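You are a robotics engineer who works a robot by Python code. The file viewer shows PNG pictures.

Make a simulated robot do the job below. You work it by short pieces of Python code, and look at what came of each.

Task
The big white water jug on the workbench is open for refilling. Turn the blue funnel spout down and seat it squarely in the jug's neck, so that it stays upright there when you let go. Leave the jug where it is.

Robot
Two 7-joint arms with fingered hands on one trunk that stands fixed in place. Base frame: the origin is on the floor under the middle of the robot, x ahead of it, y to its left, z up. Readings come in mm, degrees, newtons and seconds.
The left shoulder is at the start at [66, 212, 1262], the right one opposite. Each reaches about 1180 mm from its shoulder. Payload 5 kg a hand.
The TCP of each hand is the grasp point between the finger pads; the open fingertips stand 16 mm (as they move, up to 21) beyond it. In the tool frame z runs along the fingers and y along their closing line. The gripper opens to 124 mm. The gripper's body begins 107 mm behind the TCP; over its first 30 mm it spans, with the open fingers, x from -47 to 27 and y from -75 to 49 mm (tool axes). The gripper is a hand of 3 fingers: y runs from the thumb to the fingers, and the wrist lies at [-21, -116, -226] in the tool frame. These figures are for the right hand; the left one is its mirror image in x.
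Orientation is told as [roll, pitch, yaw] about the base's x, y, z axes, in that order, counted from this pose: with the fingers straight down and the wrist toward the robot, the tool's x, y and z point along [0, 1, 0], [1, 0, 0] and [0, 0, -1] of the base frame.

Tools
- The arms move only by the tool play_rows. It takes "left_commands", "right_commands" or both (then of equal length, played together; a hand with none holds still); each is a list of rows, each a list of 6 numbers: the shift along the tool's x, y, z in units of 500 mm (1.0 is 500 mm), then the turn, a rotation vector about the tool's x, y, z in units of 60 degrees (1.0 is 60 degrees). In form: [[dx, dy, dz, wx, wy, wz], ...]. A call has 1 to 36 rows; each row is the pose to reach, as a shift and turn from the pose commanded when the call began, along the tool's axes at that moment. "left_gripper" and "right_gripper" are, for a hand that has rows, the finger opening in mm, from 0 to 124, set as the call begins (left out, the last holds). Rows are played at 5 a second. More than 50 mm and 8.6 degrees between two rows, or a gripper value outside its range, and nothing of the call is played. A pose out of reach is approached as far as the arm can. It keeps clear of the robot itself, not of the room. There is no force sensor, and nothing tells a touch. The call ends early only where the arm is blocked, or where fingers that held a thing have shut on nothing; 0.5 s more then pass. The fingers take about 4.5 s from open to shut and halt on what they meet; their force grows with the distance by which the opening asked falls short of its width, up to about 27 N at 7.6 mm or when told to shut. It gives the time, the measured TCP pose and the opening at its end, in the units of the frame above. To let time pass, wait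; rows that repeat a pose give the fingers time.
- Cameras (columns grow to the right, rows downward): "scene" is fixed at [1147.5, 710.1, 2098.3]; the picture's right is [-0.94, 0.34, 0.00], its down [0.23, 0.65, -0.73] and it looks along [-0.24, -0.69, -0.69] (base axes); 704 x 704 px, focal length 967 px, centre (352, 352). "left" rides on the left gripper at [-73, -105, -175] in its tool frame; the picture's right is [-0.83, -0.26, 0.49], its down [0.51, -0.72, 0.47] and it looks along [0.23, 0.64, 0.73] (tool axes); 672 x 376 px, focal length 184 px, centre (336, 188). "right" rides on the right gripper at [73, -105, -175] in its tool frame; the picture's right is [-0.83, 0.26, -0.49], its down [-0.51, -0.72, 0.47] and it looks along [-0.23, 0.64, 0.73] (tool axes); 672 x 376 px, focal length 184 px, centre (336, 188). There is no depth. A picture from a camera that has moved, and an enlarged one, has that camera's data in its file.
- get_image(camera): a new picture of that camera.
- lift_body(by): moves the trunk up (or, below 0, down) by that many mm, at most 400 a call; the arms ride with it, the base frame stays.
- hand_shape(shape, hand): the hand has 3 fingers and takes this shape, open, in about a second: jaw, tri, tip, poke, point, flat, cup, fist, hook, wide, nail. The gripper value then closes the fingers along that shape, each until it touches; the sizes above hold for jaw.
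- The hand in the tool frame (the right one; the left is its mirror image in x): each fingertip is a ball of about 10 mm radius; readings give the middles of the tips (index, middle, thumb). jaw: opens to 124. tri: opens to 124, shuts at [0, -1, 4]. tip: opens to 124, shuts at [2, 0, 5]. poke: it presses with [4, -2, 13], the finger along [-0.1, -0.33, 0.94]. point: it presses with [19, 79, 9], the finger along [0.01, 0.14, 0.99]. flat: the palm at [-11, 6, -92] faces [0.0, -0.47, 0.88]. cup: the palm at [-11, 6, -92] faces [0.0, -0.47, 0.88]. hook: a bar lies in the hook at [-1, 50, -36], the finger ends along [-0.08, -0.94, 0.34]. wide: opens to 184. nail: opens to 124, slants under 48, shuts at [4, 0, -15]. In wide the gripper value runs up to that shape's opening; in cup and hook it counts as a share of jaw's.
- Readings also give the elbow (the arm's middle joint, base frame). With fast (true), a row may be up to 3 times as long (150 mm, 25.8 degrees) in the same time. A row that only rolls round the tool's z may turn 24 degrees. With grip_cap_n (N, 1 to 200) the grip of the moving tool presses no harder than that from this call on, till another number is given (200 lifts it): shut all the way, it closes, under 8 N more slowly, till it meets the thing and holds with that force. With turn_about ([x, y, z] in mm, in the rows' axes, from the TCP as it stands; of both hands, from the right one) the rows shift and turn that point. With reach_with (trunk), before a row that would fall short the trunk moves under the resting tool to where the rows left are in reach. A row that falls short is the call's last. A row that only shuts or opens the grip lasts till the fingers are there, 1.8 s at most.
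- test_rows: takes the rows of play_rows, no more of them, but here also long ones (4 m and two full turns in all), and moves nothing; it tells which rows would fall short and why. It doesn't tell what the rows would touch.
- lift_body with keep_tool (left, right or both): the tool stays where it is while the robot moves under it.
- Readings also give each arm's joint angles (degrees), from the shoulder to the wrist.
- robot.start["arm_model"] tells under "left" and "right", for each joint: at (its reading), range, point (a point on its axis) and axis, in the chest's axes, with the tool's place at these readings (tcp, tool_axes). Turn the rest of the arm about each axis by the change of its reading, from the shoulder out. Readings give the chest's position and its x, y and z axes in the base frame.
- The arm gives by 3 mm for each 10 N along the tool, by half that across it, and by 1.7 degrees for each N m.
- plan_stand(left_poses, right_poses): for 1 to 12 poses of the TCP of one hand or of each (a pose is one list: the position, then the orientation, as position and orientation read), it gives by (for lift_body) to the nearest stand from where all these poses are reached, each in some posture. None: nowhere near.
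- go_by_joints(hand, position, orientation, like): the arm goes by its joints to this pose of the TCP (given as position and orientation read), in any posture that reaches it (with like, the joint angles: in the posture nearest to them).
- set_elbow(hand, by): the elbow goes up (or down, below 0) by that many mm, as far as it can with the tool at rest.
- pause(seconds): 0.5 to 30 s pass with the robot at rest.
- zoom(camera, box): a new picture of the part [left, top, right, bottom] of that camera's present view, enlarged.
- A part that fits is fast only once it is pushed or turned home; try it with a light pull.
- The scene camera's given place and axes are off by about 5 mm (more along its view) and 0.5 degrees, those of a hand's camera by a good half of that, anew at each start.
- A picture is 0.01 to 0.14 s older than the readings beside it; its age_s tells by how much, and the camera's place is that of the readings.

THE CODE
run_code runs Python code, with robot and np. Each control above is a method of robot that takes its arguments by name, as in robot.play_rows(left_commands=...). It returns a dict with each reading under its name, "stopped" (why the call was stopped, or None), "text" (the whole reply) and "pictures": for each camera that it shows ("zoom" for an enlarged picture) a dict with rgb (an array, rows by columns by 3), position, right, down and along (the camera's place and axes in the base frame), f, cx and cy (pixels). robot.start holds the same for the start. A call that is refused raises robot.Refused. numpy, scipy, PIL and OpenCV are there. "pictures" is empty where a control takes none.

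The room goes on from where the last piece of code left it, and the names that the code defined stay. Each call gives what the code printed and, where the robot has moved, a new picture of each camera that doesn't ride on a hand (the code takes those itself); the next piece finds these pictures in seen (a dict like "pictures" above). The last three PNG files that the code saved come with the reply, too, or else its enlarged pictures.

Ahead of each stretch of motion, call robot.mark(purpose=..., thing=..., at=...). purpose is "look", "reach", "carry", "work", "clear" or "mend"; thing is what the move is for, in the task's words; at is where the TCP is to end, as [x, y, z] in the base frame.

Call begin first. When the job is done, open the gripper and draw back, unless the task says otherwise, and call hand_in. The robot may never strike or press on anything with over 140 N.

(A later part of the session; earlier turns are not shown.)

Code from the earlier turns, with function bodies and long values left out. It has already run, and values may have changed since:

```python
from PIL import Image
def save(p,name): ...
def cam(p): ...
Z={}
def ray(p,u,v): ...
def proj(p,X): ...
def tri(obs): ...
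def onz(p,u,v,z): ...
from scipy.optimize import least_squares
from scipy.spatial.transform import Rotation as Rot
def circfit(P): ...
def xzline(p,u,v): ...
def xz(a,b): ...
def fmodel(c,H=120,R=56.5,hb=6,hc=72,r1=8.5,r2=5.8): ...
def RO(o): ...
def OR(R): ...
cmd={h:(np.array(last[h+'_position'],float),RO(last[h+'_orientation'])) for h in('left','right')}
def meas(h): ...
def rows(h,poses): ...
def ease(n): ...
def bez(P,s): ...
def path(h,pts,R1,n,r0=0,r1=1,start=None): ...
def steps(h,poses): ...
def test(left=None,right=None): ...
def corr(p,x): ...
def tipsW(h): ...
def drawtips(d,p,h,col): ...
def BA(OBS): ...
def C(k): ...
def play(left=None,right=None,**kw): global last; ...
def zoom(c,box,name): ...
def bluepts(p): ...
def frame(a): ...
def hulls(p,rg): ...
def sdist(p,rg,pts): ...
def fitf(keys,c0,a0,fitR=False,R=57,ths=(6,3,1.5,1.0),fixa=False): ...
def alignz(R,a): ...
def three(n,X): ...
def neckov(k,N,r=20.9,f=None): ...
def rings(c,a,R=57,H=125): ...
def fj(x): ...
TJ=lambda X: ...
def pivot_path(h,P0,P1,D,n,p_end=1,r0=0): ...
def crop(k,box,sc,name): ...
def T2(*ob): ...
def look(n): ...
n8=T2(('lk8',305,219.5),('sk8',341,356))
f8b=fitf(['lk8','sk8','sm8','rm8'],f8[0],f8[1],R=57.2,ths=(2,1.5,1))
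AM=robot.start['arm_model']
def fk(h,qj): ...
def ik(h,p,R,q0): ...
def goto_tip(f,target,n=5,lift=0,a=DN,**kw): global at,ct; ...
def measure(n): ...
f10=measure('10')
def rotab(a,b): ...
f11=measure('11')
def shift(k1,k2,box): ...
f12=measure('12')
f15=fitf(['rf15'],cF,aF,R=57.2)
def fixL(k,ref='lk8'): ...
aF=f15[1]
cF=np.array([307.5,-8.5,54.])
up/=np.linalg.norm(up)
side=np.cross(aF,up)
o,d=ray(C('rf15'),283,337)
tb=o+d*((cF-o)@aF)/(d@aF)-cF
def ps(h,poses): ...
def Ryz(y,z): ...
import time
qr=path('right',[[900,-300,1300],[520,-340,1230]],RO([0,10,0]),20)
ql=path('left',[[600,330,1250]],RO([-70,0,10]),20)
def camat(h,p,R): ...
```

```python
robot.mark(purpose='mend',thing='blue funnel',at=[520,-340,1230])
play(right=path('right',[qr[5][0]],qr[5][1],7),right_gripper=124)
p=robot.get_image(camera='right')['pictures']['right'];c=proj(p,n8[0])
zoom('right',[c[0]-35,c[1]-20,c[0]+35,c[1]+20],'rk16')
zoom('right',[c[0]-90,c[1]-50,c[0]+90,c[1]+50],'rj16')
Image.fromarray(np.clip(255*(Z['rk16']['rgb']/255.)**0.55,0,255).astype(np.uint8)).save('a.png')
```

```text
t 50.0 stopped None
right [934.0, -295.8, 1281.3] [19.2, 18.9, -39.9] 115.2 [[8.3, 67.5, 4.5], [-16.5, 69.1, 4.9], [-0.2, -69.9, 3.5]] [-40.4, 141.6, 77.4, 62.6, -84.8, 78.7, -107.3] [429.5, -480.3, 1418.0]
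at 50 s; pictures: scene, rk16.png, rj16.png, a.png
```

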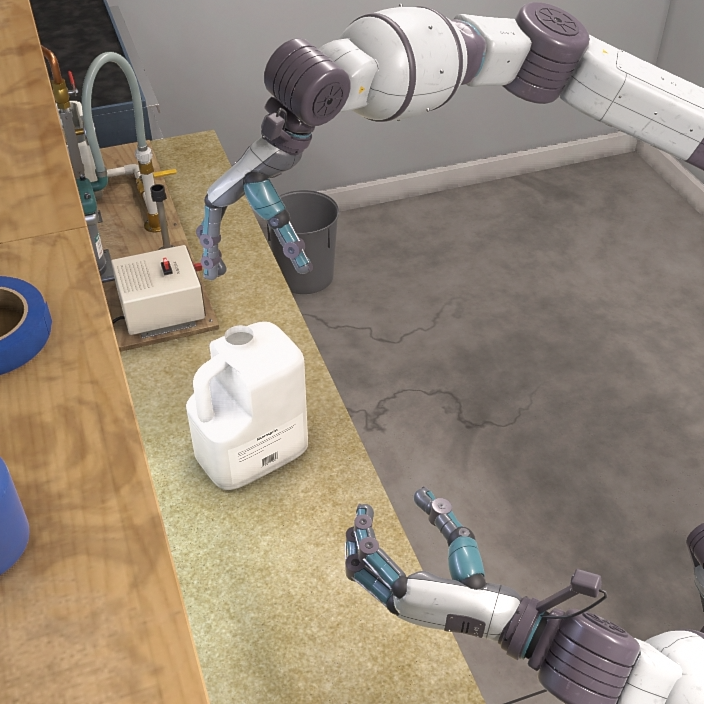

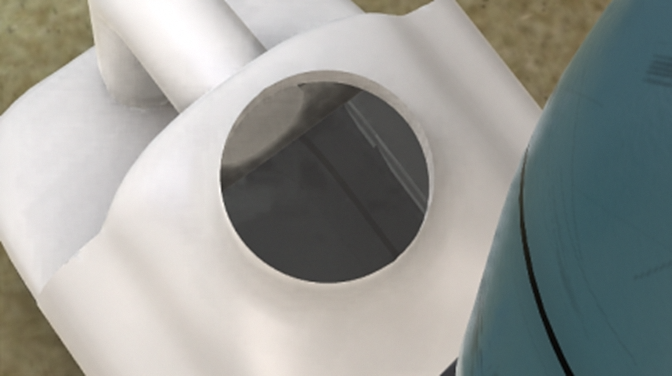

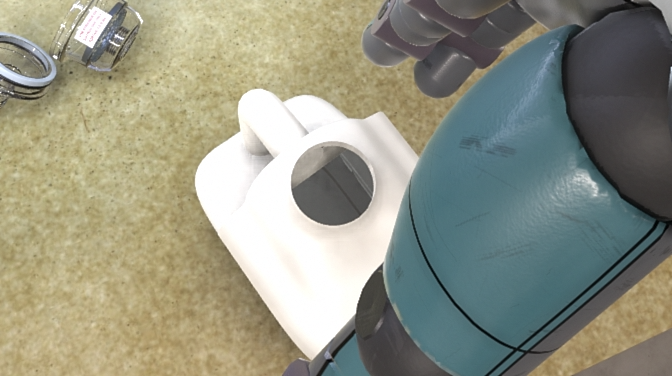

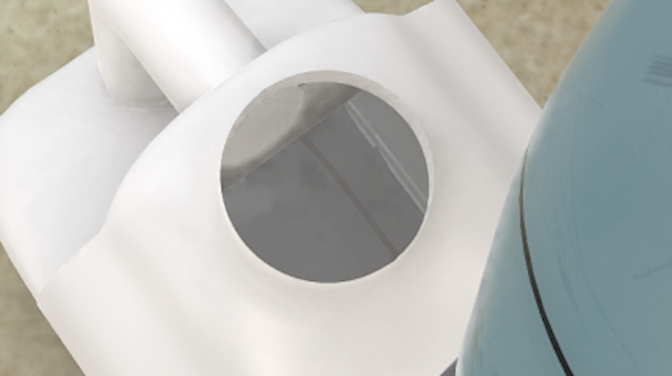

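```python
qr=path('right',[[520,-340,1230]],RO([0,10,0]),15)
ql=path('left',[[590,330,1250]],RO([-70,0,10]),15)
print(steps('right',qr),steps('left',ql))
play(left=ql,right=qr,right_gripper=124)
last=robot.lift_body(by=-250);print(last['text'])
cmd={h:meas(h) for h in('left','right')}
Z['r17']=robot.get_image(camera='right')['pictures']['right'];save(Z['r17'],'r17.png')
Z['l17']=robot.get_image(camera='left')['pictures']['left'];save(Z['l17'],'l17.png')
```

```text
(np.float64(43.824594252997564), np.float64(5.118980556317655)) (np.float64(38.942990499881795), np.float64(2.6069739199187043))
t 53.9 stopped None
left [587.3, 329.4, 1249.9] [-69.9, 0.3, 9.9] 50.6 [[-8.1, 34.0, 5.4], [15.7, 34.2, 5.5], [0.4, -35.7, 4.3]] [19.7, 65.7, 29.0, 125.4, 101.4, -50.4, 60.3] [80.4, 653.8, 1077.2]
right [521.0, -339.5, 1229.5] [0.0, 10.1, -0.1] 118.4 [[7.8, 71.0, 4.0], [-15.7, 71.6, 4.0], [-0.4, -72.2, 2.2]] [-26.6, 100.5, 79.8, 129.7, -87.9, 89.4, -129.9] [166.3, -677.1, 1333.1]
clock: 57.6
left_position: [588.9, 330.3, 1001.9]
left_orientation: [-70.0, 0.1, 10.2]
left_grip_width: 50.6
left_shape: jaw
left_fingertips: [[-8.1, 34.0, 5.4], [15.7, 34.2, 5.5], [0.4, -35.7, 4.3]]
left_joint angles: [28.7, 59.8, 39.1, 130.7, 100.9, -56.2, 61.6]
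left_elbow: [103.1, 635.5, 792.8]
right_position: [518.2, -340.0, 979.7]
right_orientation: [0.0, 10.1, -0.1]
right_grip_width: 118.4
right_shape: jaw
right_fingertips: [[7.8, 71.0, 4.0], [-15.7, 71.6, 4.0], [-0.4, -72.2, 2.2]]
right_joint angles: [23.9, 98.3, 45.6, 135.4, -84.0, 87.5, -128.8]
right_elbow: [164.0, -683.2, 1096.0]
trunk travel left (down, up): [-204.0, 359.0]
chest position: [100.7, -0.3, 1027.8]
chest axes: [[0.7691, 0.0, -0.6392], [0.0, 1.0, 0.0], [0.6392, 0.0, 0.7691]]
at 58 s; pictures: scene, r17.png, l17.png
```

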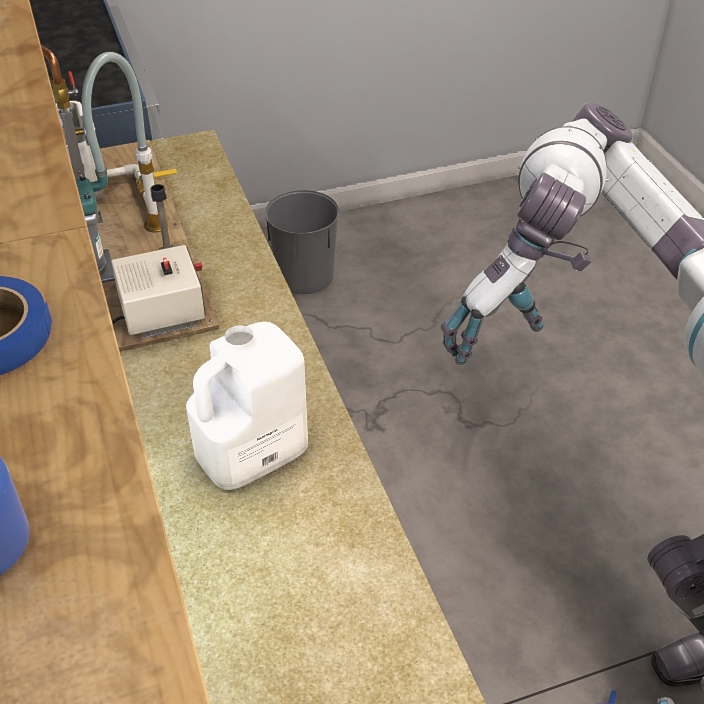

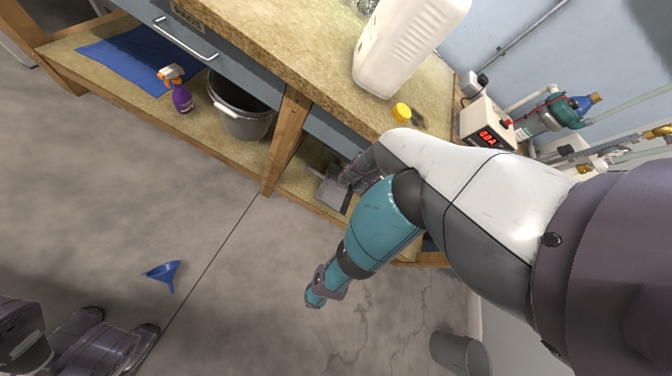

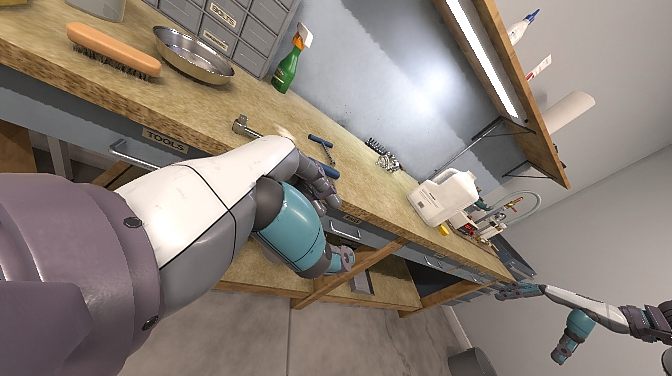

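```python
last=robot.lift_body(by=-165);print(last['text'])
cmd={h:meas(h) for h in('left','right')}
p=robot.get_image(camera='right')['pictures']['right'];c=proj(p,cF+aF*40)
zoom('right',[c[0]-60,c[1]-34,c[0]+60,c[1]+34],'rf18')
f18=fitf(['rf15','rf18'],cF,aF,R=57.2,ths=(15,10,6,3,1.5));print(f18[0]+125*f18[1])
def ik(h,p,R,q0,w=12):
    lo,hi=np.array(AM[h]['range']).T
    def f(x):
        pp,RR_=fk(h,x);return np.r_[0.3*(pp-p),1.5*Rot.from_matrix(RR_.T@R).as_rotvec(degrees=True),2*np.exp(-(x-lo)/w),2*np.exp(-(hi-x)/w)]
    s=least_squares(f,q0,max_nfev=150);return s.x,min((s.x-lo).min(),(hi-s.x).min()),np.abs(s.fun[:6]).max()
def jpts(h,qj):
    m=AM[h];R=np.eye(3);t=np.zeros(3);out=[];Rc=np.array(last['chest axes']).T
    for a,p,q0,qq in zip(m['axis'],m['point'],m['at'],qj):
        p=np.array(p);out.append(np.array(last['chest position'])+Rc@(R@p+t))
        Ri=Rot.from_rotvec(np.array(a)/np.linalg.norm(a)*(qq-q0),degrees=True).as_matrix();t=t+R@(p-Ri@p);R=R@Ri
    return np.array(out)
def grasp(c,a,ang):
    up=np.array([0,0,1.])-a*a[2];up/=np.linalg.norm(up);side=np.cross(a,up)
    R=Ryz(-(np.cos(np.radians(ang))*up+np.sin(np.radians(ang))*side),a)
    return c-R@np.array([-3,-0.5,1.0]),R
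rng=np.random.default_rng(0);lo,hi=np.array(AM['right']['range']).T
for ang in(73,):
    Pg,Rg=grasp(cF,aF,ang);print(ang,Pg,OR(Rg))
    for i in range(14):
        x,m,e=ik('right',Pg,Rg,rng.uniform(lo,hi))
        if e<0.5 and m>0:print(x,round(m,1),jpts('right',x)[[3,5]].round(0).tolist())
```

```text
clock: 60.3
left_position: [588.4, 329.0, 837.4]
left_orientation: [-69.9, 0.0, 10.4]
left_grip_width: 50.6
left_shape: jaw
left_fingertips: [[-8.1, 34.0, 5.4], [15.7, 34.2, 5.5], [0.4, -35.7, 4.3]]
left_joint angles: [31.1, 56.3, 49.0, 135.5, 103.2, -60.3, 63.1]
left_elbow: [119.3, 626.1, 600.0]
right_position: [519.9, -338.7, 814.8]
right_orientation: [0.0, 10.1, -0.1]
right_grip_width: 118.4
right_shape: jaw
right_fingertips: [[7.8, 71.0, 4.0], [-15.7, 71.6, 4.0], [-0.4, -72.2, 2.2]]
right_joint angles: [49.0, 94.1, 34.8, 139.9, -80.4, 93.2, -127.6]
right_elbow: [194.7, -686.7, 895.5]
trunk travel left (down, up): [-39.0, 524.0]
chest position: [151.4, 1.3, 855.3]
chest axes: [[0.6762, 0.0, -0.7367], [0.0, 1.0, 0.0], [0.7367, 0.0, 0.6762]]
['rf15', 'rf18'] c [311.97  -8.46  58.21] a*100 [-62.99 -67.82 -37.85] R 57.2 {'rf15': (97, 0.82), 'rf18': (164, 0.53)}
[233.22 -93.23  10.9 ]
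73 [308.63  -6.71  51.6 ] [-66.54  15.67 -36.4 ]
[  30.33  -17.7   -30.18   69.82  108.34  108.7  -136.41] 5.3 [[62.0, -48.0, 401.0], [360.0, 201.0, 188.0]]
[  91.78   -9.78 -136.18   69.8  -106.92  107.78  -67.25] 7.2 [[473.0, -105.0, 488.0], [361.0, 201.0, 188.0]]
[  91.78   -9.78 -136.18   69.8  -106.92  107.78  -67.25] 7.2 [[473.0, -105.0, 488.0], [361.0, 201.0, 188.0]]
[  30.33  -17.7   -30.18   69.82  108.34  108.7  -136.41] 5.3 [[62.0, -48.0, 401.0], [360.0, 201.0, 188.0]]
[  30.32  -17.71  -30.17   69.83  -71.67 -108.69   43.58] 5.3 [[62.0, -48.0, 401.0], [360.0, 201.0, 188.0]]
at 60 s; pictures: scene, rf18.png, orf15.png, orf18.png
```

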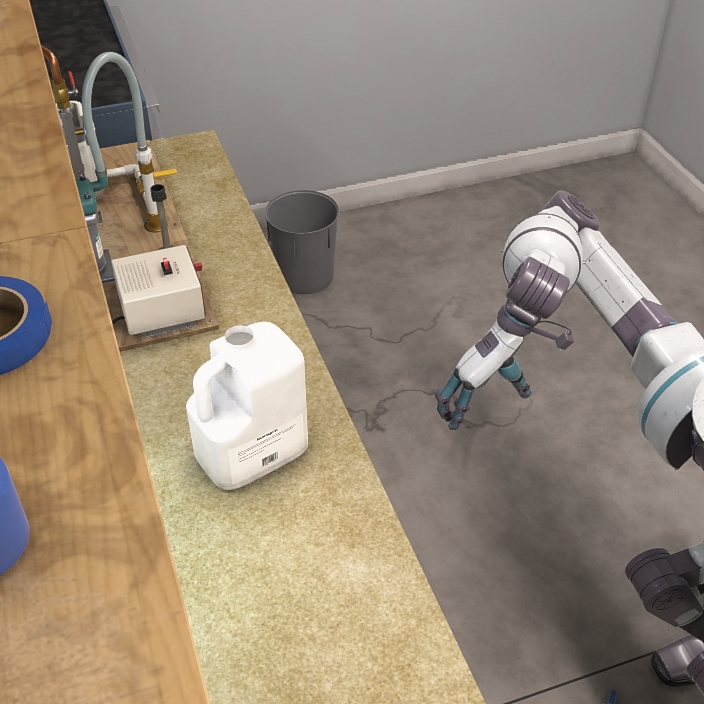

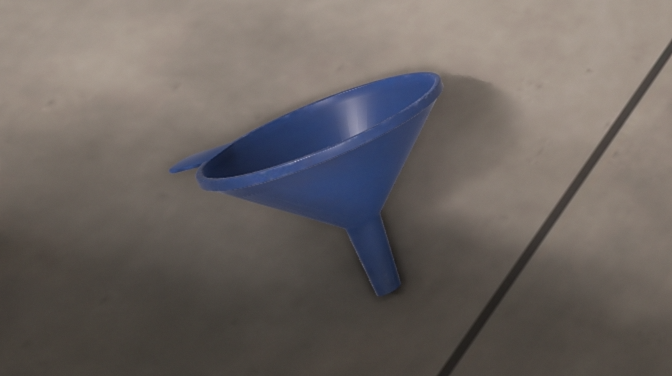

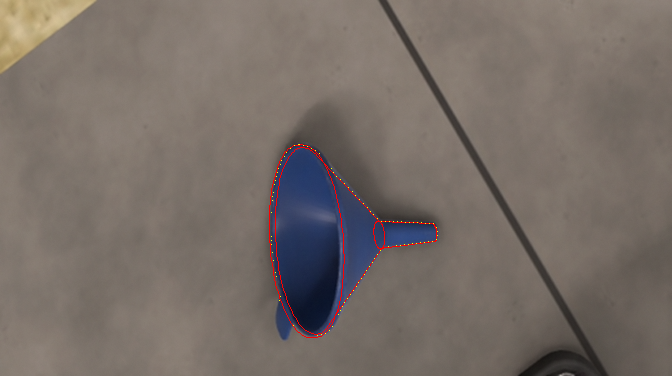

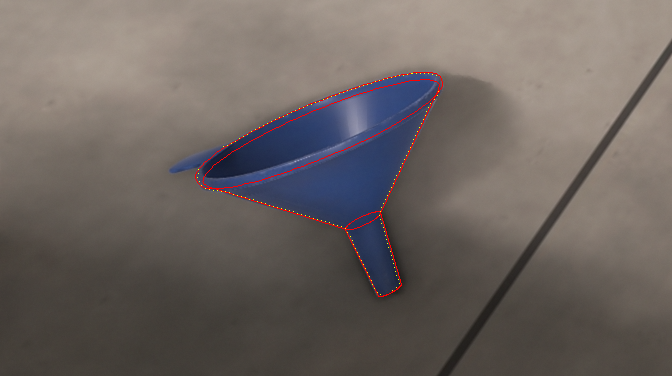

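```python
aF=f18[1];cF=np.array([311,-7.,53.5])
Pg,Rg=grasp(cF,aF,72)
Pp=Pg-aF*45+[0,0,5]
q=path('right',[[500,-50,450],Pp-aF*120+[0,0,40],Pp],Rg,34,r1=0.92)
print(steps('right',q))
test(right=q+[(Pg,Rg)])
x=np.array(last['right_joint angles'])
for p,R in q[3::3]+[(Pg,Rg)]:
    x,m,e=ik('right',p,R,x);print(p.round(0),x.round(0),round(m,1),jpts('right',x)[[3,5]].round(0).tolist())
```

```text
(np.float64(47.168527464216304), np.float64(3.3768752502955373))
right hand would fall short: row 5, 6, 7, 8, 9, 10, 11, 12, 13, 14, 15, 16, 17, 18, 19, 20, 21, 22, 23, 24, 25, 26, 27, 28, 29, 30, 31, 32, 33, 34, 35 (row 5: joint 4 at its end (1 is at the shoulder); short by 28.0 mm and 1.0 degrees; no clear posture reaches the last pose from here; it does with the tool turned by [1.0, 14.0, -26.0] degrees about the base axes; with reach_with the robot looks for a place from which the rows are in reach)
right fingertips at the last pose, as now bent (base frame): [[366.0, -45.0, 20.0], [366.0, -58.0, 41.0], [256.0, 33.0, 69.0]]
[ 518. -310.  778.] [  60.  109.   13.  144.  -81.   77. -123.] -0.0 [[164.0, -660.0, 1009.0], [448.0, -320.0, 1023.0]]
[ 512. -255.  707.] [  25.  113.   39.  150.  -91.   79. -105.] -5.8 [[269.0, -641.0, 1024.0], [453.0, -244.0, 954.0]]
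[ 501. -183.  607.] [ -15.  128.   64.  151. -104.   91.  -82.] -7.3 [[458.0, -566.0, 973.0], [456.0, -140.0, 853.0]]
[ 484. -106.  492.] [ -44.  147.   72.  143. -113.  108.  -67.] -0.1 [[585.0, -442.0, 819.0], [454.0, -28.0, 732.0]]
[460. -37. 376.] [ -64.  160.   73.  128. -120.  118.  -66.] -12.6 [[590.0, -345.0, 663.0], [452.0, 72.0, 603.0]]
[432.  13. 272.] [ -77.  167.   73.  112. -126.  122.  -70.] -20.3 [[551.0, -283.0, 565.0], [447.0, 141.0, 484.0]]
[404.  40. 189.] [ -84.  172.   71.   99. -127.  121.  -72.] -24.8 [[517.0, -245.0, 517.0], [440.0, 172.0, 391.0]]
[378.  47. 131.] [ -87.  174.   68.   91. -126.  119.  -72.] -27.0 [[497.0, -227.0, 494.0], [432.0, 178.0, 328.0]]
[358.  40.  96.] [ -89.  175.   66.   87. -124.  117.  -72.] -27.9 [[486.0, -221.0, 484.0], [423.0, 172.0, 289.0]]
[345.  30.  78.] [ -90.  175.   64.   85. -123.  116.  -72.] -28.0 [[481.0, -220.0, 479.0], [415.0, 165.0, 270.0]]
[340.  25.  73.] [ -90.  175.   63.   85. -123.  115.  -71.] -27.9 [[480.0, -221.0, 479.0], [411.0, 161.0, 265.0]]
[312.  -5.  51.] [ -90.  174.   59.   85. -122.  112.  -69.] -27.2 [[475.0, -228.0, 475.0], [385.0, 137.0, 242.0]]
at 60 s; pictures: scene
```

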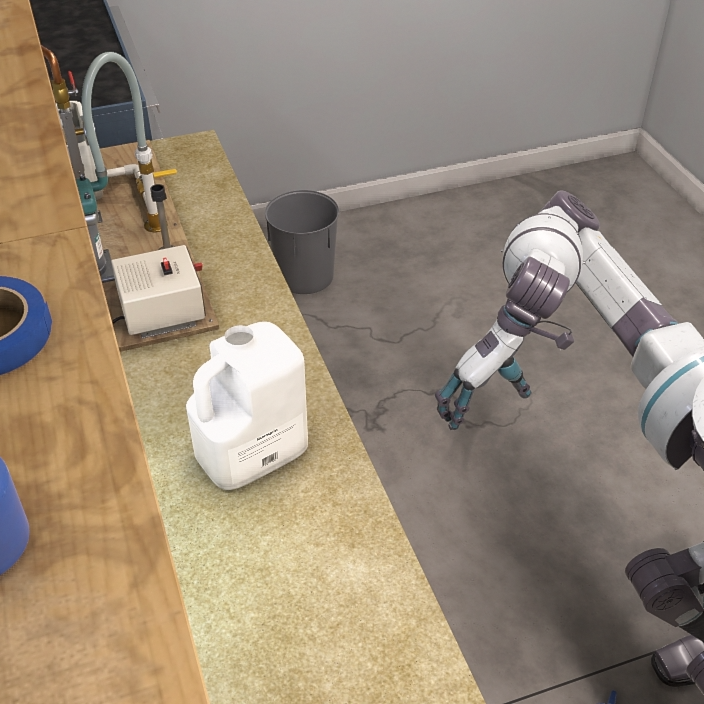

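```python
up=np.array([0,0,1.])-aF*aF[2];up/=np.linalg.norm(up);side=np.cross(aF,up)
def one(h,p,R): return robot.test_rows(**{h+'_commands':rows(h,[(p,R)])})['text'].split('\n')[0].replace('; with reach_with the robot looks for a place from which the rows are in reach','').split('degrees;')[-1]
for ang in(-90,-80,-72,-65,-58,58,65,72,80):
    Pg,Rg=grasp(cF,aF,ang);print(ang,ps('right',[(Pg,Rg)]),ps('right',[(Pg,Rg),(Pg-aF*40,Rg)]),one('right',Pg,Rg))
def pinch(c,a,tl,az=0,dep=22):
    up=np.array([0,0,1.])-a*a[2];up/=np.linalg.norm(up);u=np.cos(np.radians(az))*up+np.sin(np.radians(az))*np.cross(a,up)
    z=np.cos(np.radians(tl))*a-np.sin(np.radians(tl))*u;y=-(np.cos(np.radians(tl))*u+np.sin(np.radians(tl))*a)
    R=Ryz(y,z);return c+a*dep+u*(54.7-(dep-5)*0.695)-R@np.array([-3,0,4.5]),R
for tl in(35,25,15):
    Pg,Rg=pinch(cF,aF,tl);print('pinch',tl,ps('right',[(Pg,Rg),(Pg-Rg[:,2]*50,Rg)]),one('right',Pg,Rg))
for ang in(-72,):
    Pg,Rg=grasp(cF,aF,ang);print(ang,Pg,OR(Rg))
    for i in range(20):
        x,m,e=ik('right',Pg,Rg,rng.uniform(lo,hi))
        if e<0.5 and m>-3:print(x,round(m,1),jpts('right',x)[[3,5]].round(0).tolist())
```

```text
-90 None None  no clear posture reaches the last pose from here)
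-80 None None  no clear posture reaches the last pose from here; it does with the tool turned by [6.0, 2.0, -14.0] degrees about the base axes)
-72 None None  no clear posture reaches the last pose from here; it does with the tool turned by [-2.0, 8.0, -12.0] degrees about the base axes)
-65 None None  no clear posture reaches the last pose from here; it does with the tool turned by [0.0, 7.0, -13.0] degrees about the base axes)
-58 0.0 0.0  another posture of the arm reaches the last pose)
58 None None  no clear posture reaches the last pose from here; it does with the tool turned by [-5.0, 18.0, -24.0] degrees about the base axes)
65 None None  no clear posture reaches the last pose from here; it does with the tool turned by [-2.0, 16.0, -25.0] degrees about the base axes)
72 None None  no clear posture reaches the last pose from here; it does with the tool turned by [1.0, 14.0, -26.0] degrees about the base axes)
80 None None  no clear posture reaches the last pose from here; it does with the tool turned by [4.0, 12.0, -27.0] degrees about the base axes)
pinch 35 200.0  another posture of the arm reaches the last pose)
pinch 25 200.0  another posture of the arm reaches the last pose)
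pinch 15 100.0  another posture of the arm reaches the last pose)
-72 [309.91  -6.12  56.38] [ 66.74  16.62 130.1 ]
[  85.95    8.79 -109.6    62.47  103.71  -83.44  -42.22] 31.6 [[453.0, -250.0, 459.0], [533.0, 63.0, 156.0]]
[  86.33    8.65 -110.34   62.46  -75.61   83.03  137.67] 31.7 [[455.0, -249.0, 461.0], [533.0, 63.0, 156.0]]
[  86.33    8.65 -110.34   62.46  -75.61   83.03  137.67] 31.7 [[455.0, -249.0, 461.0], [533.0, 63.0, 156.0]]
[  86.33    8.65 -110.34   62.46  -75.61   83.03  137.67] 31.7 [[455.0, -249.0, 461.0], [533.0, 63.0, 156.0]]
[  86.33    8.65 -110.34   62.46  -75.61   83.03  137.67] 31.7 [[455.0, -249.0, 461.0], [533.0, 63.0, 156.0]]
at 60 s; pictures: scene
```

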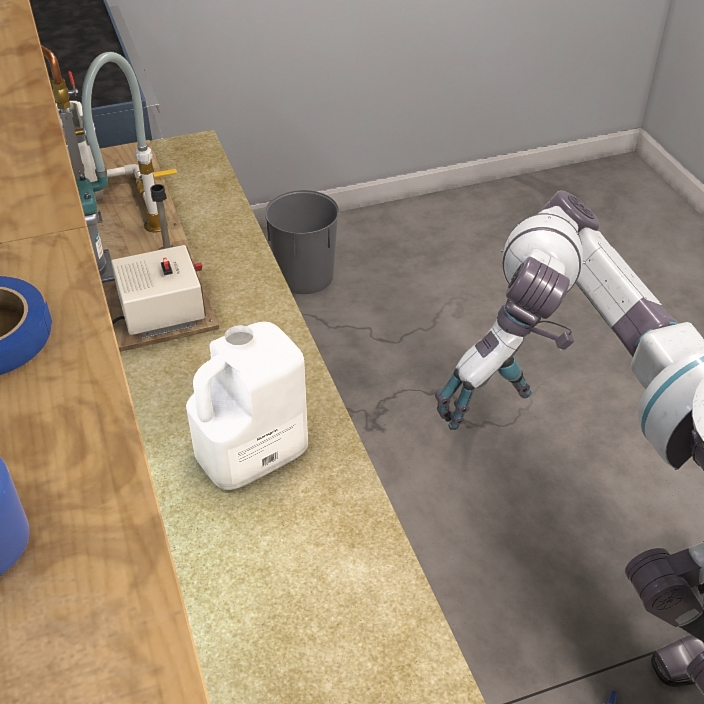

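```python
Pg,Rg=pinch(cF,aF,35,dep=27);Pp=Pg-Rg[:,2]*85;print(Pg,Pp,OR(Rg))
sols=[]
for i in range(24):
    x,m,e=ik('right',Pp,Rg,rng.uniform(lo,hi),w=25)
    if e<0.5 and m>0 and not any(np.abs(x-y).max()<8 for y in sols):sols.append(x)
x0=np.array(last['right_joint angles'])
def sweep(h,x0,x1):
    for s in np.linspace(0,1,7):
        x=x0+(x1-x0)*s;p,R=fk(h,x);print('    tcp',p.round(0),'elbow,wrist',jpts(h,x)[[3,5]].round(0).tolist())
for x in sols:
    print(x.round(0),np.abs(x-x0).max().round());sweep('right',x0,x)
```

```text
[283.3  -32.41  83.54] [314.6    1.29 155.02] [-0.   32.76 47.11]
[ 11. -14. -21. 121. 160.  85. 143.] 270.0
    tcp [ 519. -338.  816.] elbow,wrist [[193.0, -686.0, 896.0], [445.0, -360.0, 1058.0]]
    tcp [ 416. -223.  791.] elbow,wrist [[189.0, -679.0, 739.0], [502.0, -424.0, 922.0]]
    tcp [ 403. -239.  865.] elbow,wrist [[151.0, -622.0, 595.0], [520.0, -437.0, 755.0]]
    tcp [ 452. -363.  841.] elbow,wrist [[89.0, -523.0, 484.0], [498.0, -389.0, 592.0]]
    tcp [ 485. -475.  632.] elbow,wrist [[17.0, -390.0, 421.0], [446.0, -287.0, 466.0]]
    tcp [ 429. -377.  303.] elbow,wrist [[-46.0, -239.0, 411.0], [387.0, -146.0, 402.0]]
    tcp [315.   1. 155.] elbow,wrist [[-85.0, -85.0, 450.0], [347.0, 5.0, 407.0]]
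[  97.   26. -119.  121. -151.   75. -114.] 154.0
    tcp [ 519. -338.  816.] elbow,wrist [[193.0, -686.0, 896.0], [445.0, -360.0, 1058.0]]
    tcp [ 562. -346.  690.] elbow,wrist [[209.0, -686.0, 793.0], [514.0, -398.0, 935.0]]
    tcp [ 579. -292.  549.] elbow,wrist [[246.0, -661.0, 697.0], [563.0, -366.0, 792.0]]
    tcp [ 557. -189.  420.] elbow,wrist [[300.0, -613.0, 618.0], [576.0, -269.0, 660.0]]
    tcp [493. -76. 315.] elbow,wrist [[364.0, -549.0, 564.0], [538.0, -141.0, 556.0]]
    tcp [400.  -1. 230.] elbow,wrist [[429.0, -473.0, 538.0], [453.0, -35.0, 477.0]]
    tcp [315.   1. 155.] elbow,wrist [[490.0, -393.0, 539.0], [347.0, 5.0, 407.0]]
[  79.   32. -100.  121.   23.  -83.   50.] 178.0
    tcp [ 519. -338.  816.] elbow,wrist [[193.0, -686.0, 896.0], [445.0, -360.0, 1058.0]]
    tcp [ 550. -196.  791.] elbow,wrist [[205.0, -687.0, 800.0], [512.0, -399.0, 939.0]]
    tcp [ 638. -142.  810.] elbow,wrist [[228.0, -667.0, 707.0], [556.0, -383.0, 797.0]]
    tcp [ 745. -132.  700.] elbow,wrist [[261.0, -627.0, 624.0], [567.0, -309.0, 659.0]]
    tcp [738. -66. 464.] elbow,wrist [[300.0, -572.0, 556.0], [536.0, -197.0, 545.0]]
    tcp [558.  17. 250.] elbow,wrist [[342.0, -505.0, 506.0], [459.0, -80.0, 463.0]]
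    tcp [315.   1. 155.] elbow,wrist [[384.0, -431.0, 475.0], [347.0, 5.0, 407.0]]
at 60 s; pictures: none, as the robot has not moved
```

```python
x1=[x for x in sols if x[4]<-100][0]
q=[fk('right',x0+(x1-x0)*s) for s in (0.6*ease(26)+0.4*np.arange(1,27)/26)];q[-1]=(Pp,Rg)
print(steps('right',q))
t=robot.test_rows(right_commands=rows('right',q+[(Pg,Rg)]))['text'];print(t)
if t.startswith('every row'):
    robot.mark(purpose='mend',thing='blue funnel',at=[float(x) for x in Pg])
    play(right=q,right_gripper=40)
    p=robot.get_image(camera='right')['pictures']['right'];c=proj(p,cF+aF*40);save(p,'r19.png')
    zoom('right',[c[0]-110,c[1]-62,c[0]+110,c[1]+62],'rf19')
    f19=fitf(['rf19'],cF,aF,R=57.2,ths=(10,6,3,1.5,1));print(f19[0]+125*f19[1])
```

```text
(np.float64(52.73106118401457), np.float64(4.846683553595973))
every row is in reach
right fingertips at the last pose, as now bent (base frame): [[318.0, 14.0, 40.0], [336.0, -2.0, 38.0], [243.0, -79.0, 119.0]]
Traceback (most recent call last):
  File "code60", line 8, in <module>
    play(right=q,right_gripper=40)
    ~~~~^^^^^^^^^^^^^^^^^^^^^^^^^^
  File "code16", line 8, in play
    last=robot.play_rows(**kw)
Refused: row 12 steps farther than a row can; nothing moved
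at 60 s; pictures: scene
```

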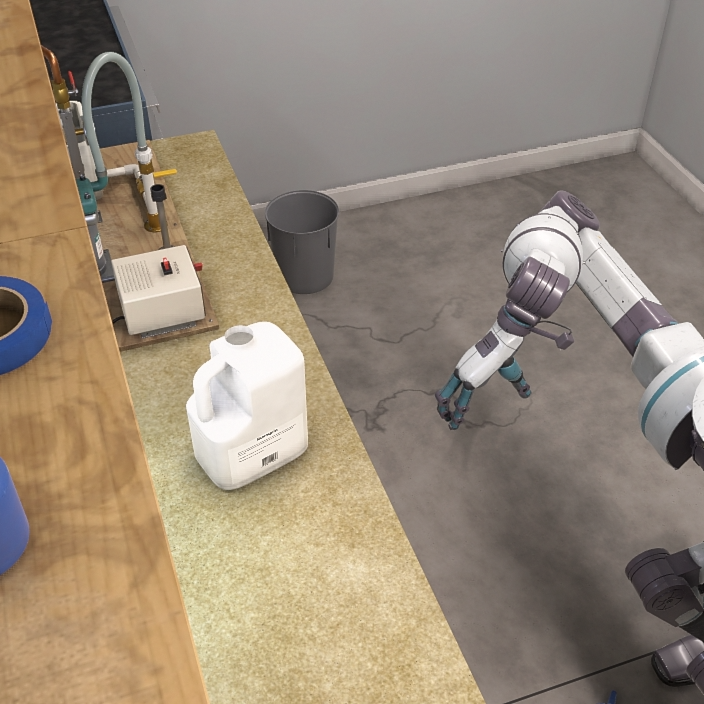

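```python
q=[fk('right',x0+(x1-x0)*s) for s in (0.6*ease(30)+0.4*np.arange(1,31)/30)];q[-1]=(Pp,Rg)
print(steps('right',q))
play(right=q,right_gripper=40)
p=robot.get_image(camera='right')['pictures']['right'];c=proj(p,cF+aF*40);save(p,'r19.png')
zoom('right',[c[0]-110,c[1]-62,c[0]+110,c[1]+62],'rf19')
f19=fitf(['rf19'],cF,aF,R=57.2,ths=(10,6,3,1.5,1));print(f19[0]+125*f19[1])
```

```text
(np.float64(45.74403079051099), np.float64(4.204940101505084))
t 68.1 stopped None
right [316.3, 0.6, 153.2] [-0.1, 32.6, 47.5] 40.0 [[7.5, 29.9, 5.2], [-15.4, 29.9, 5.1], [0.8, -31.3, 4.2]] [67.2, 32.3, -86.7, 121.1, -161.4, 86.5, -140.4] [311.5, -434.4, 442.5]
['rf19'] c [312.2   -5.29  46.63] a*100 [-62.54 -69.66 -35.16] R 57.2 {'rf19': (108, 0.41)}
[234.03 -92.37   2.68]
at 68 s; pictures: scene, r19.png, rf19.png, orf19.png
```

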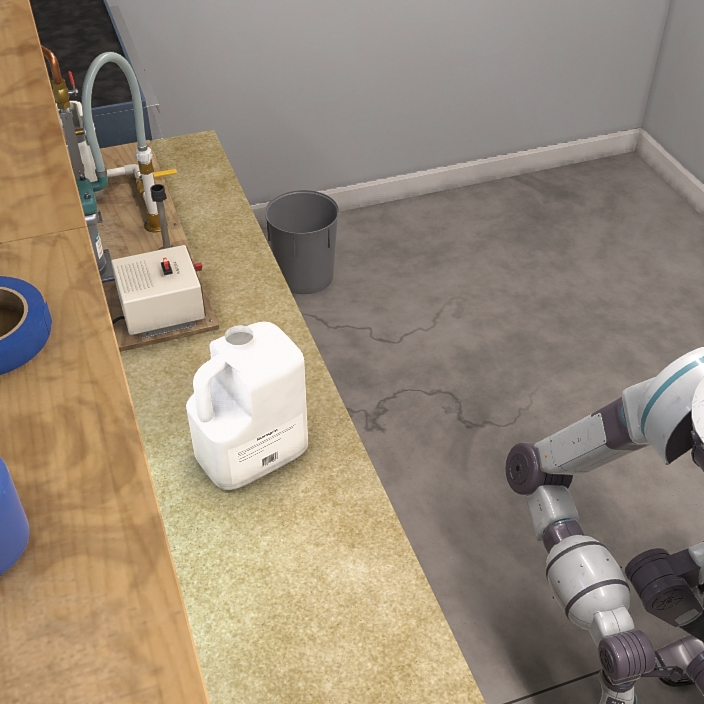

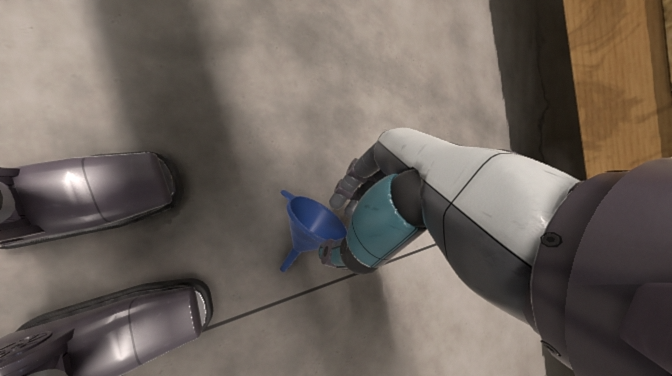

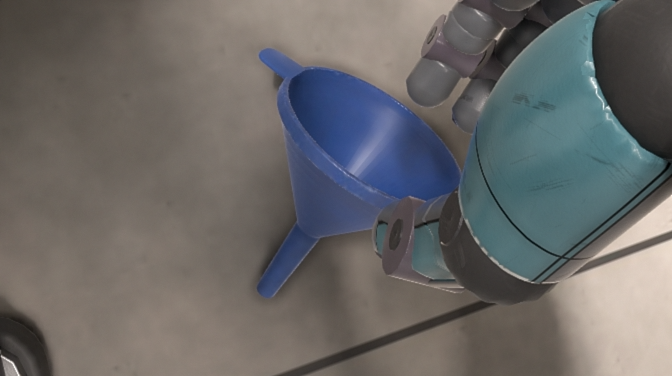

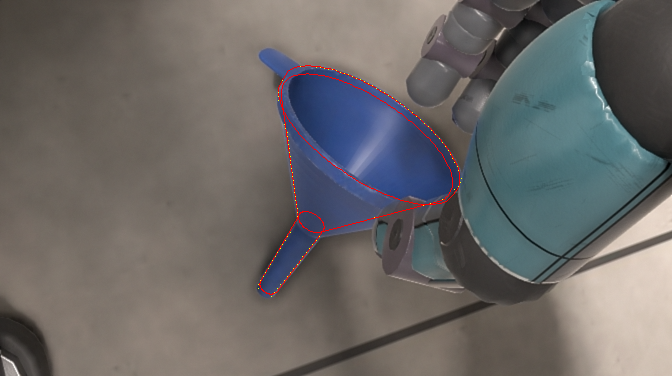

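```python
cF=np.array([311.3,-5.,52.5]);Pg,Rg=pinch(cF,aF,35,dep=27)
robot.mark(purpose='reach',thing='blue funnel',at=[float(x) for x in Pg])
play(right=path('right',[Pg],Rg,7),right_gripper=26)
zoom('right',[250,180,410,290],'rf20')
f20=fitf(['rf20'],cF,aF,R=57.2,ths=(10,6,3,1.5,1));print(pinch(*f20,35,dep=27)[0])
```

```text
t 69.8 stopped None
right [288.1, -28.7, 87.5] [0.0, 32.6, 47.2] 26.7 [[8.7, 23.4, 4.6], [-15.4, 23.3, 4.2], [0.0, -24.0, 4.0]] [70.1, 34.5, -96.4, 115.1, -163.9, 76.1, -134.8] [322.6, -453.4, 456.1]
clock: 69.8
left_position: [588.4, 329.4, 836.2]
left_orientation: [-69.9, 0.2, 10.2]
left_grip_width: 50.6
left_shape: jaw
left_fingertips: [[-8.1, 34.0, 5.4], [15.7, 34.2, 5.5], [0.4, -35.7, 4.3]]
left_joint angles: [31.1, 56.3, 49.0, 135.5, 103.2, -60.3, 63.1]
left_elbow: [121.0, 623.8, 600.6]
right_position: [288.1, -28.7, 87.5]
right_orientation: [0.0, 32.6, 47.2]
right_grip_width: 26.7
right_shape: jaw
right_fingertips: [[8.7, 23.4, 4.6], [-15.4, 23.3, 4.2], [0.0, -24.0, 4.0]]
right_joint angles: [70.1, 34.5, -96.4, 115.1, -163.9, 76.1, -134.8]
right_elbow: [322.6, -453.4, 456.1]
right hand out of reach, approached as far as the arm can: row 6 (row 6: the arm would meet the robot's body; short by 4.0 mm and 0.0 degrees)
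right joints allow a turn about the tool's z of: [0.0, -40.0]
trunk travel left (down, up): [-39.0, 524.0]
chest position: [152.3, -0.4, 854.0]
chest axes: [[0.6761, 0.0, -0.7368], [0.0, 1.0, 0.0], [0.7368, 0.0, 0.6761]]
['rf20'] c [315.53  -3.78  40.71] a*100 [-65.02 -71.16 -26.63] R 57.2 {'rf20': (96, 0.43)}
[290.61 -26.6   74.97]
at 70 s; pictures: scene, rf20.png, orf20.png
```

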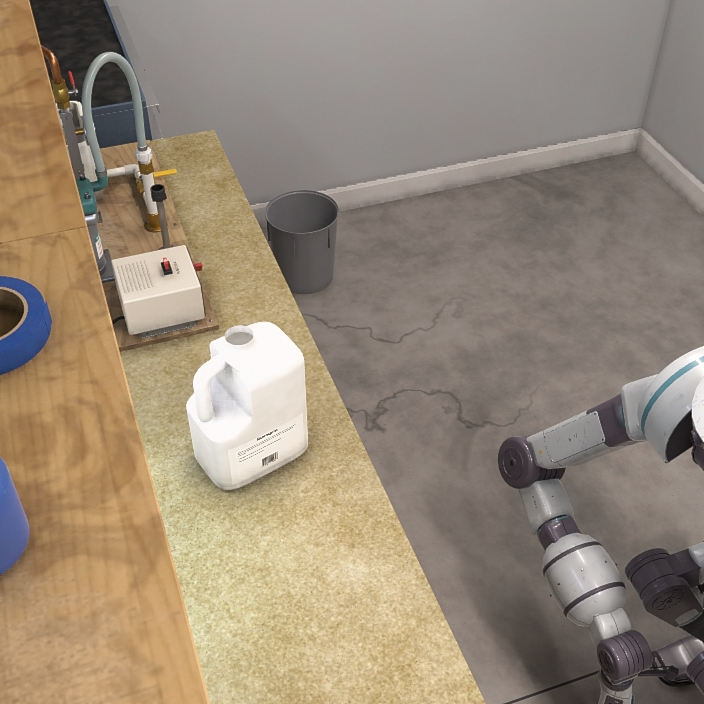

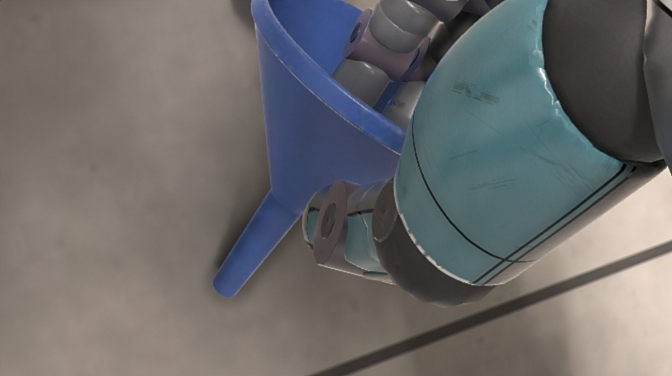

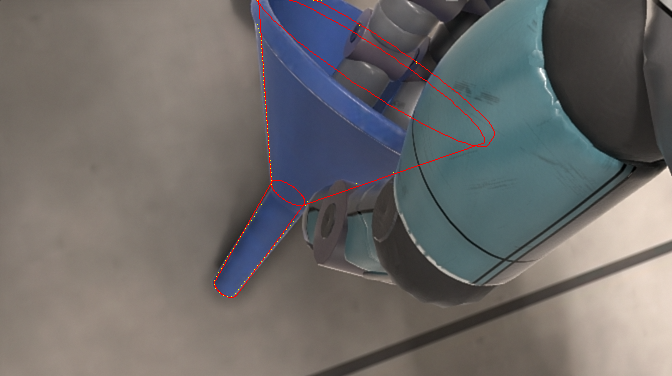

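```python
zoom('right',[240,160,430,285],'rf20')
f20=fitf(['rf20'],cF,aF,R=57.2,ths=(6,3,1.5,1),fixa=True)
pr,Rr=meas('right')
for c in(cF,f20[0]):print('rim top in tool',Rr.T@(c+up*56-pr),'wall',Rr.T@(c+aF*25+up*40.8-pr))
```

```text
['rf20'] c [313.25  -6.28  55.74] a*100 [-62.99 -67.82 -37.85] R 57.2 {'rf20': (104, 0.28)}
rim top in tool [ -0.89   1.   -20.62] wall [-0.86 -0.97  8.57]
rim top in tool [ -3.19  -0.41 -23.56] wall [-3.16 -2.38  5.63]
at 70 s; pictures: rf20.png, orf20.png
```

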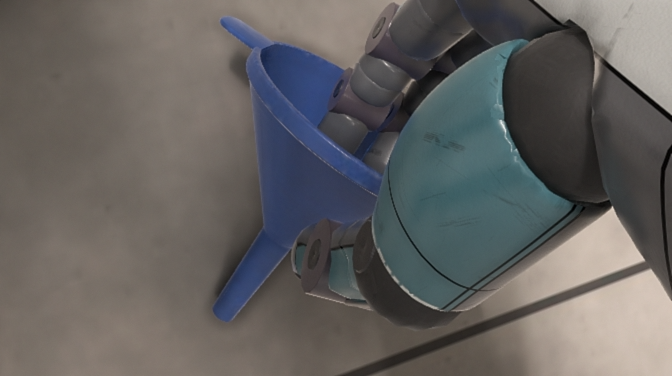

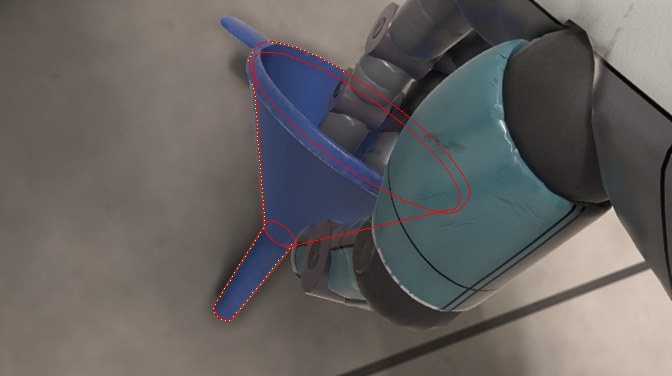

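```python
cmd['right']=meas('right')
play(right=[cmd['right']]*7,right_gripper=0,grip_cap_n=25)
zoom('right',[240,160,430,285],'rf21')
pr,Rr=meas('right');ct=Rr.T@(f20[0]-pr);at=Rr.T@f20[1]
q=path('right',[pr+[25,10,110],[480,-100,330],[500,-330,560]],RO([0,-5,10]),24,r0=0.1)
print(steps('right',q));test(right=q)
```

```text
t 72.1 stopped None
right [288.4, -28.3, 87.8] [0.1, 32.5, 47.4] 0.7 [[8.5, 7.4, 4.6], [-14.5, 9.5, 3.7], [0.2, -9.0, 3.2]] [70.1, 34.5, -96.4, 115.2, -163.9, 76.1, -134.9] [322.5, -450.2, 454.8]
(np.float64(43.865857536679876), np.float64(3.80467321502129))
right hand would fall short: row 13, 14, 15, 16, 17, 18, 19, 20, 21, 22, 23, 24 (row 13: joint 5 at its end (1 is at the shoulder); short by 40.0 mm and 4.0 degrees; the last pose is in reach with the trunk moved by 150.0 mm; with reach_with the robot looks for a place from which the rows are in reach)
right fingertips at the last pose, as now bent (base frame): [[505.0, -320.0, 558.0], [511.0, -342.0, 558.0], [490.0, -331.0, 557.0]]
at 72 s; pictures: scene, rf21.png
```

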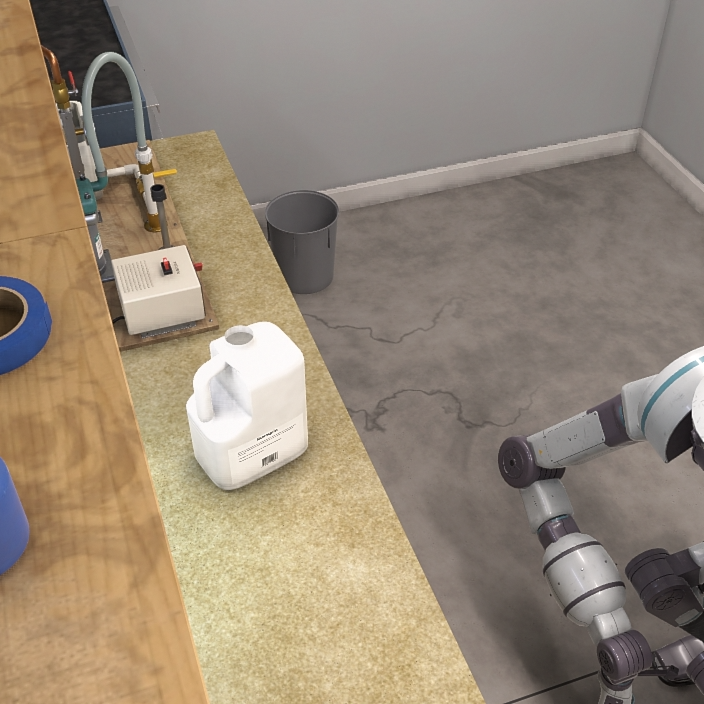

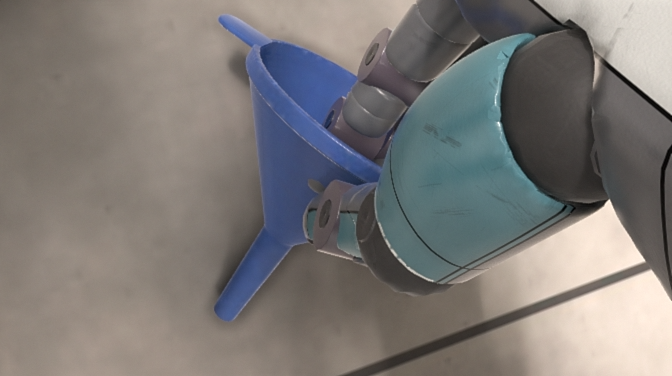

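```python
q=path('right',[pr+[30,10,90],[470,-80,260]],RO([10,25,35]),12,r0=0.1)
t=robot.test_rows(right_commands=rows('right',q))['text'];print(t)
if t.startswith('every row'):
    robot.mark(purpose='carry',thing='blue funnel',at=[922,-307,1275])
    play(right=q)
    zoom('right',[240,160,430,285],'rf22')
    if not last['stopped']:
        last=robot.lift_body(by=400);print(last['text']);cmd={h:meas(h) for h in('left','right')}
        zoom('right',[240,160,430,285],'rf23')
```

```text
every row is in reach
right fingertips at the last pose, as now bent (base frame): [[469.0, -70.0, 255.0], [482.0, -88.0, 251.0], [461.0, -85.0, 262.0]]
t 74.9 stopped None
right [470.5, -79.8, 261.4] [9.7, 25.2, 35.0] 0.6 [[8.5, 7.4, 4.6], [-14.5, 9.5, 3.7], [0.2, -9.0, 3.2]] [82.3, 49.6, -78.6, 127.4, -138.8, 71.5, -133.6] [365.7, -553.3, 566.2]
clock: 80.4
left_position: [587.8, 329.7, 1236.3]
left_orientation: [-70.0, 0.2, 10.0]
left_grip_width: 50.6
left_shape: jaw
left_fingertips: [[-8.1, 34.0, 5.4], [15.7, 34.2, 5.5], [0.4, -35.7, 4.3]]
left_joint angles: [27.0, 60.2, 28.1, 125.9, 97.8, -57.0, 62.0]
left_elbow: [102.3, 633.3, 1019.8]
right_position: [469.2, -79.3, 659.8]
right_orientation: [10.2, 24.9, 35.1]
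right_grip_width: 0.6
right_shape: jaw
right_fingertips: [[8.6, 6.2, 4.3], [-16.3, 9.0, 4.3], [0.2, -9.0, 3.2]]
right_joint angles: [69.1, 46.4, -79.2, 116.3, -130.0, 67.6, -140.3]
right_elbow: [316.5, -534.2, 986.6]
trunk travel left (down, up): [-439.0, 124.0]
chest position: [53.0, -0.2, 1254.2]
chest axes: [[0.8934, 0.0, -0.4493], [0.0, 1.0, 0.0], [0.4493, 0.0, 0.8934]]
at 80 s; pictures: scene, rf22.png, rf23.png
```

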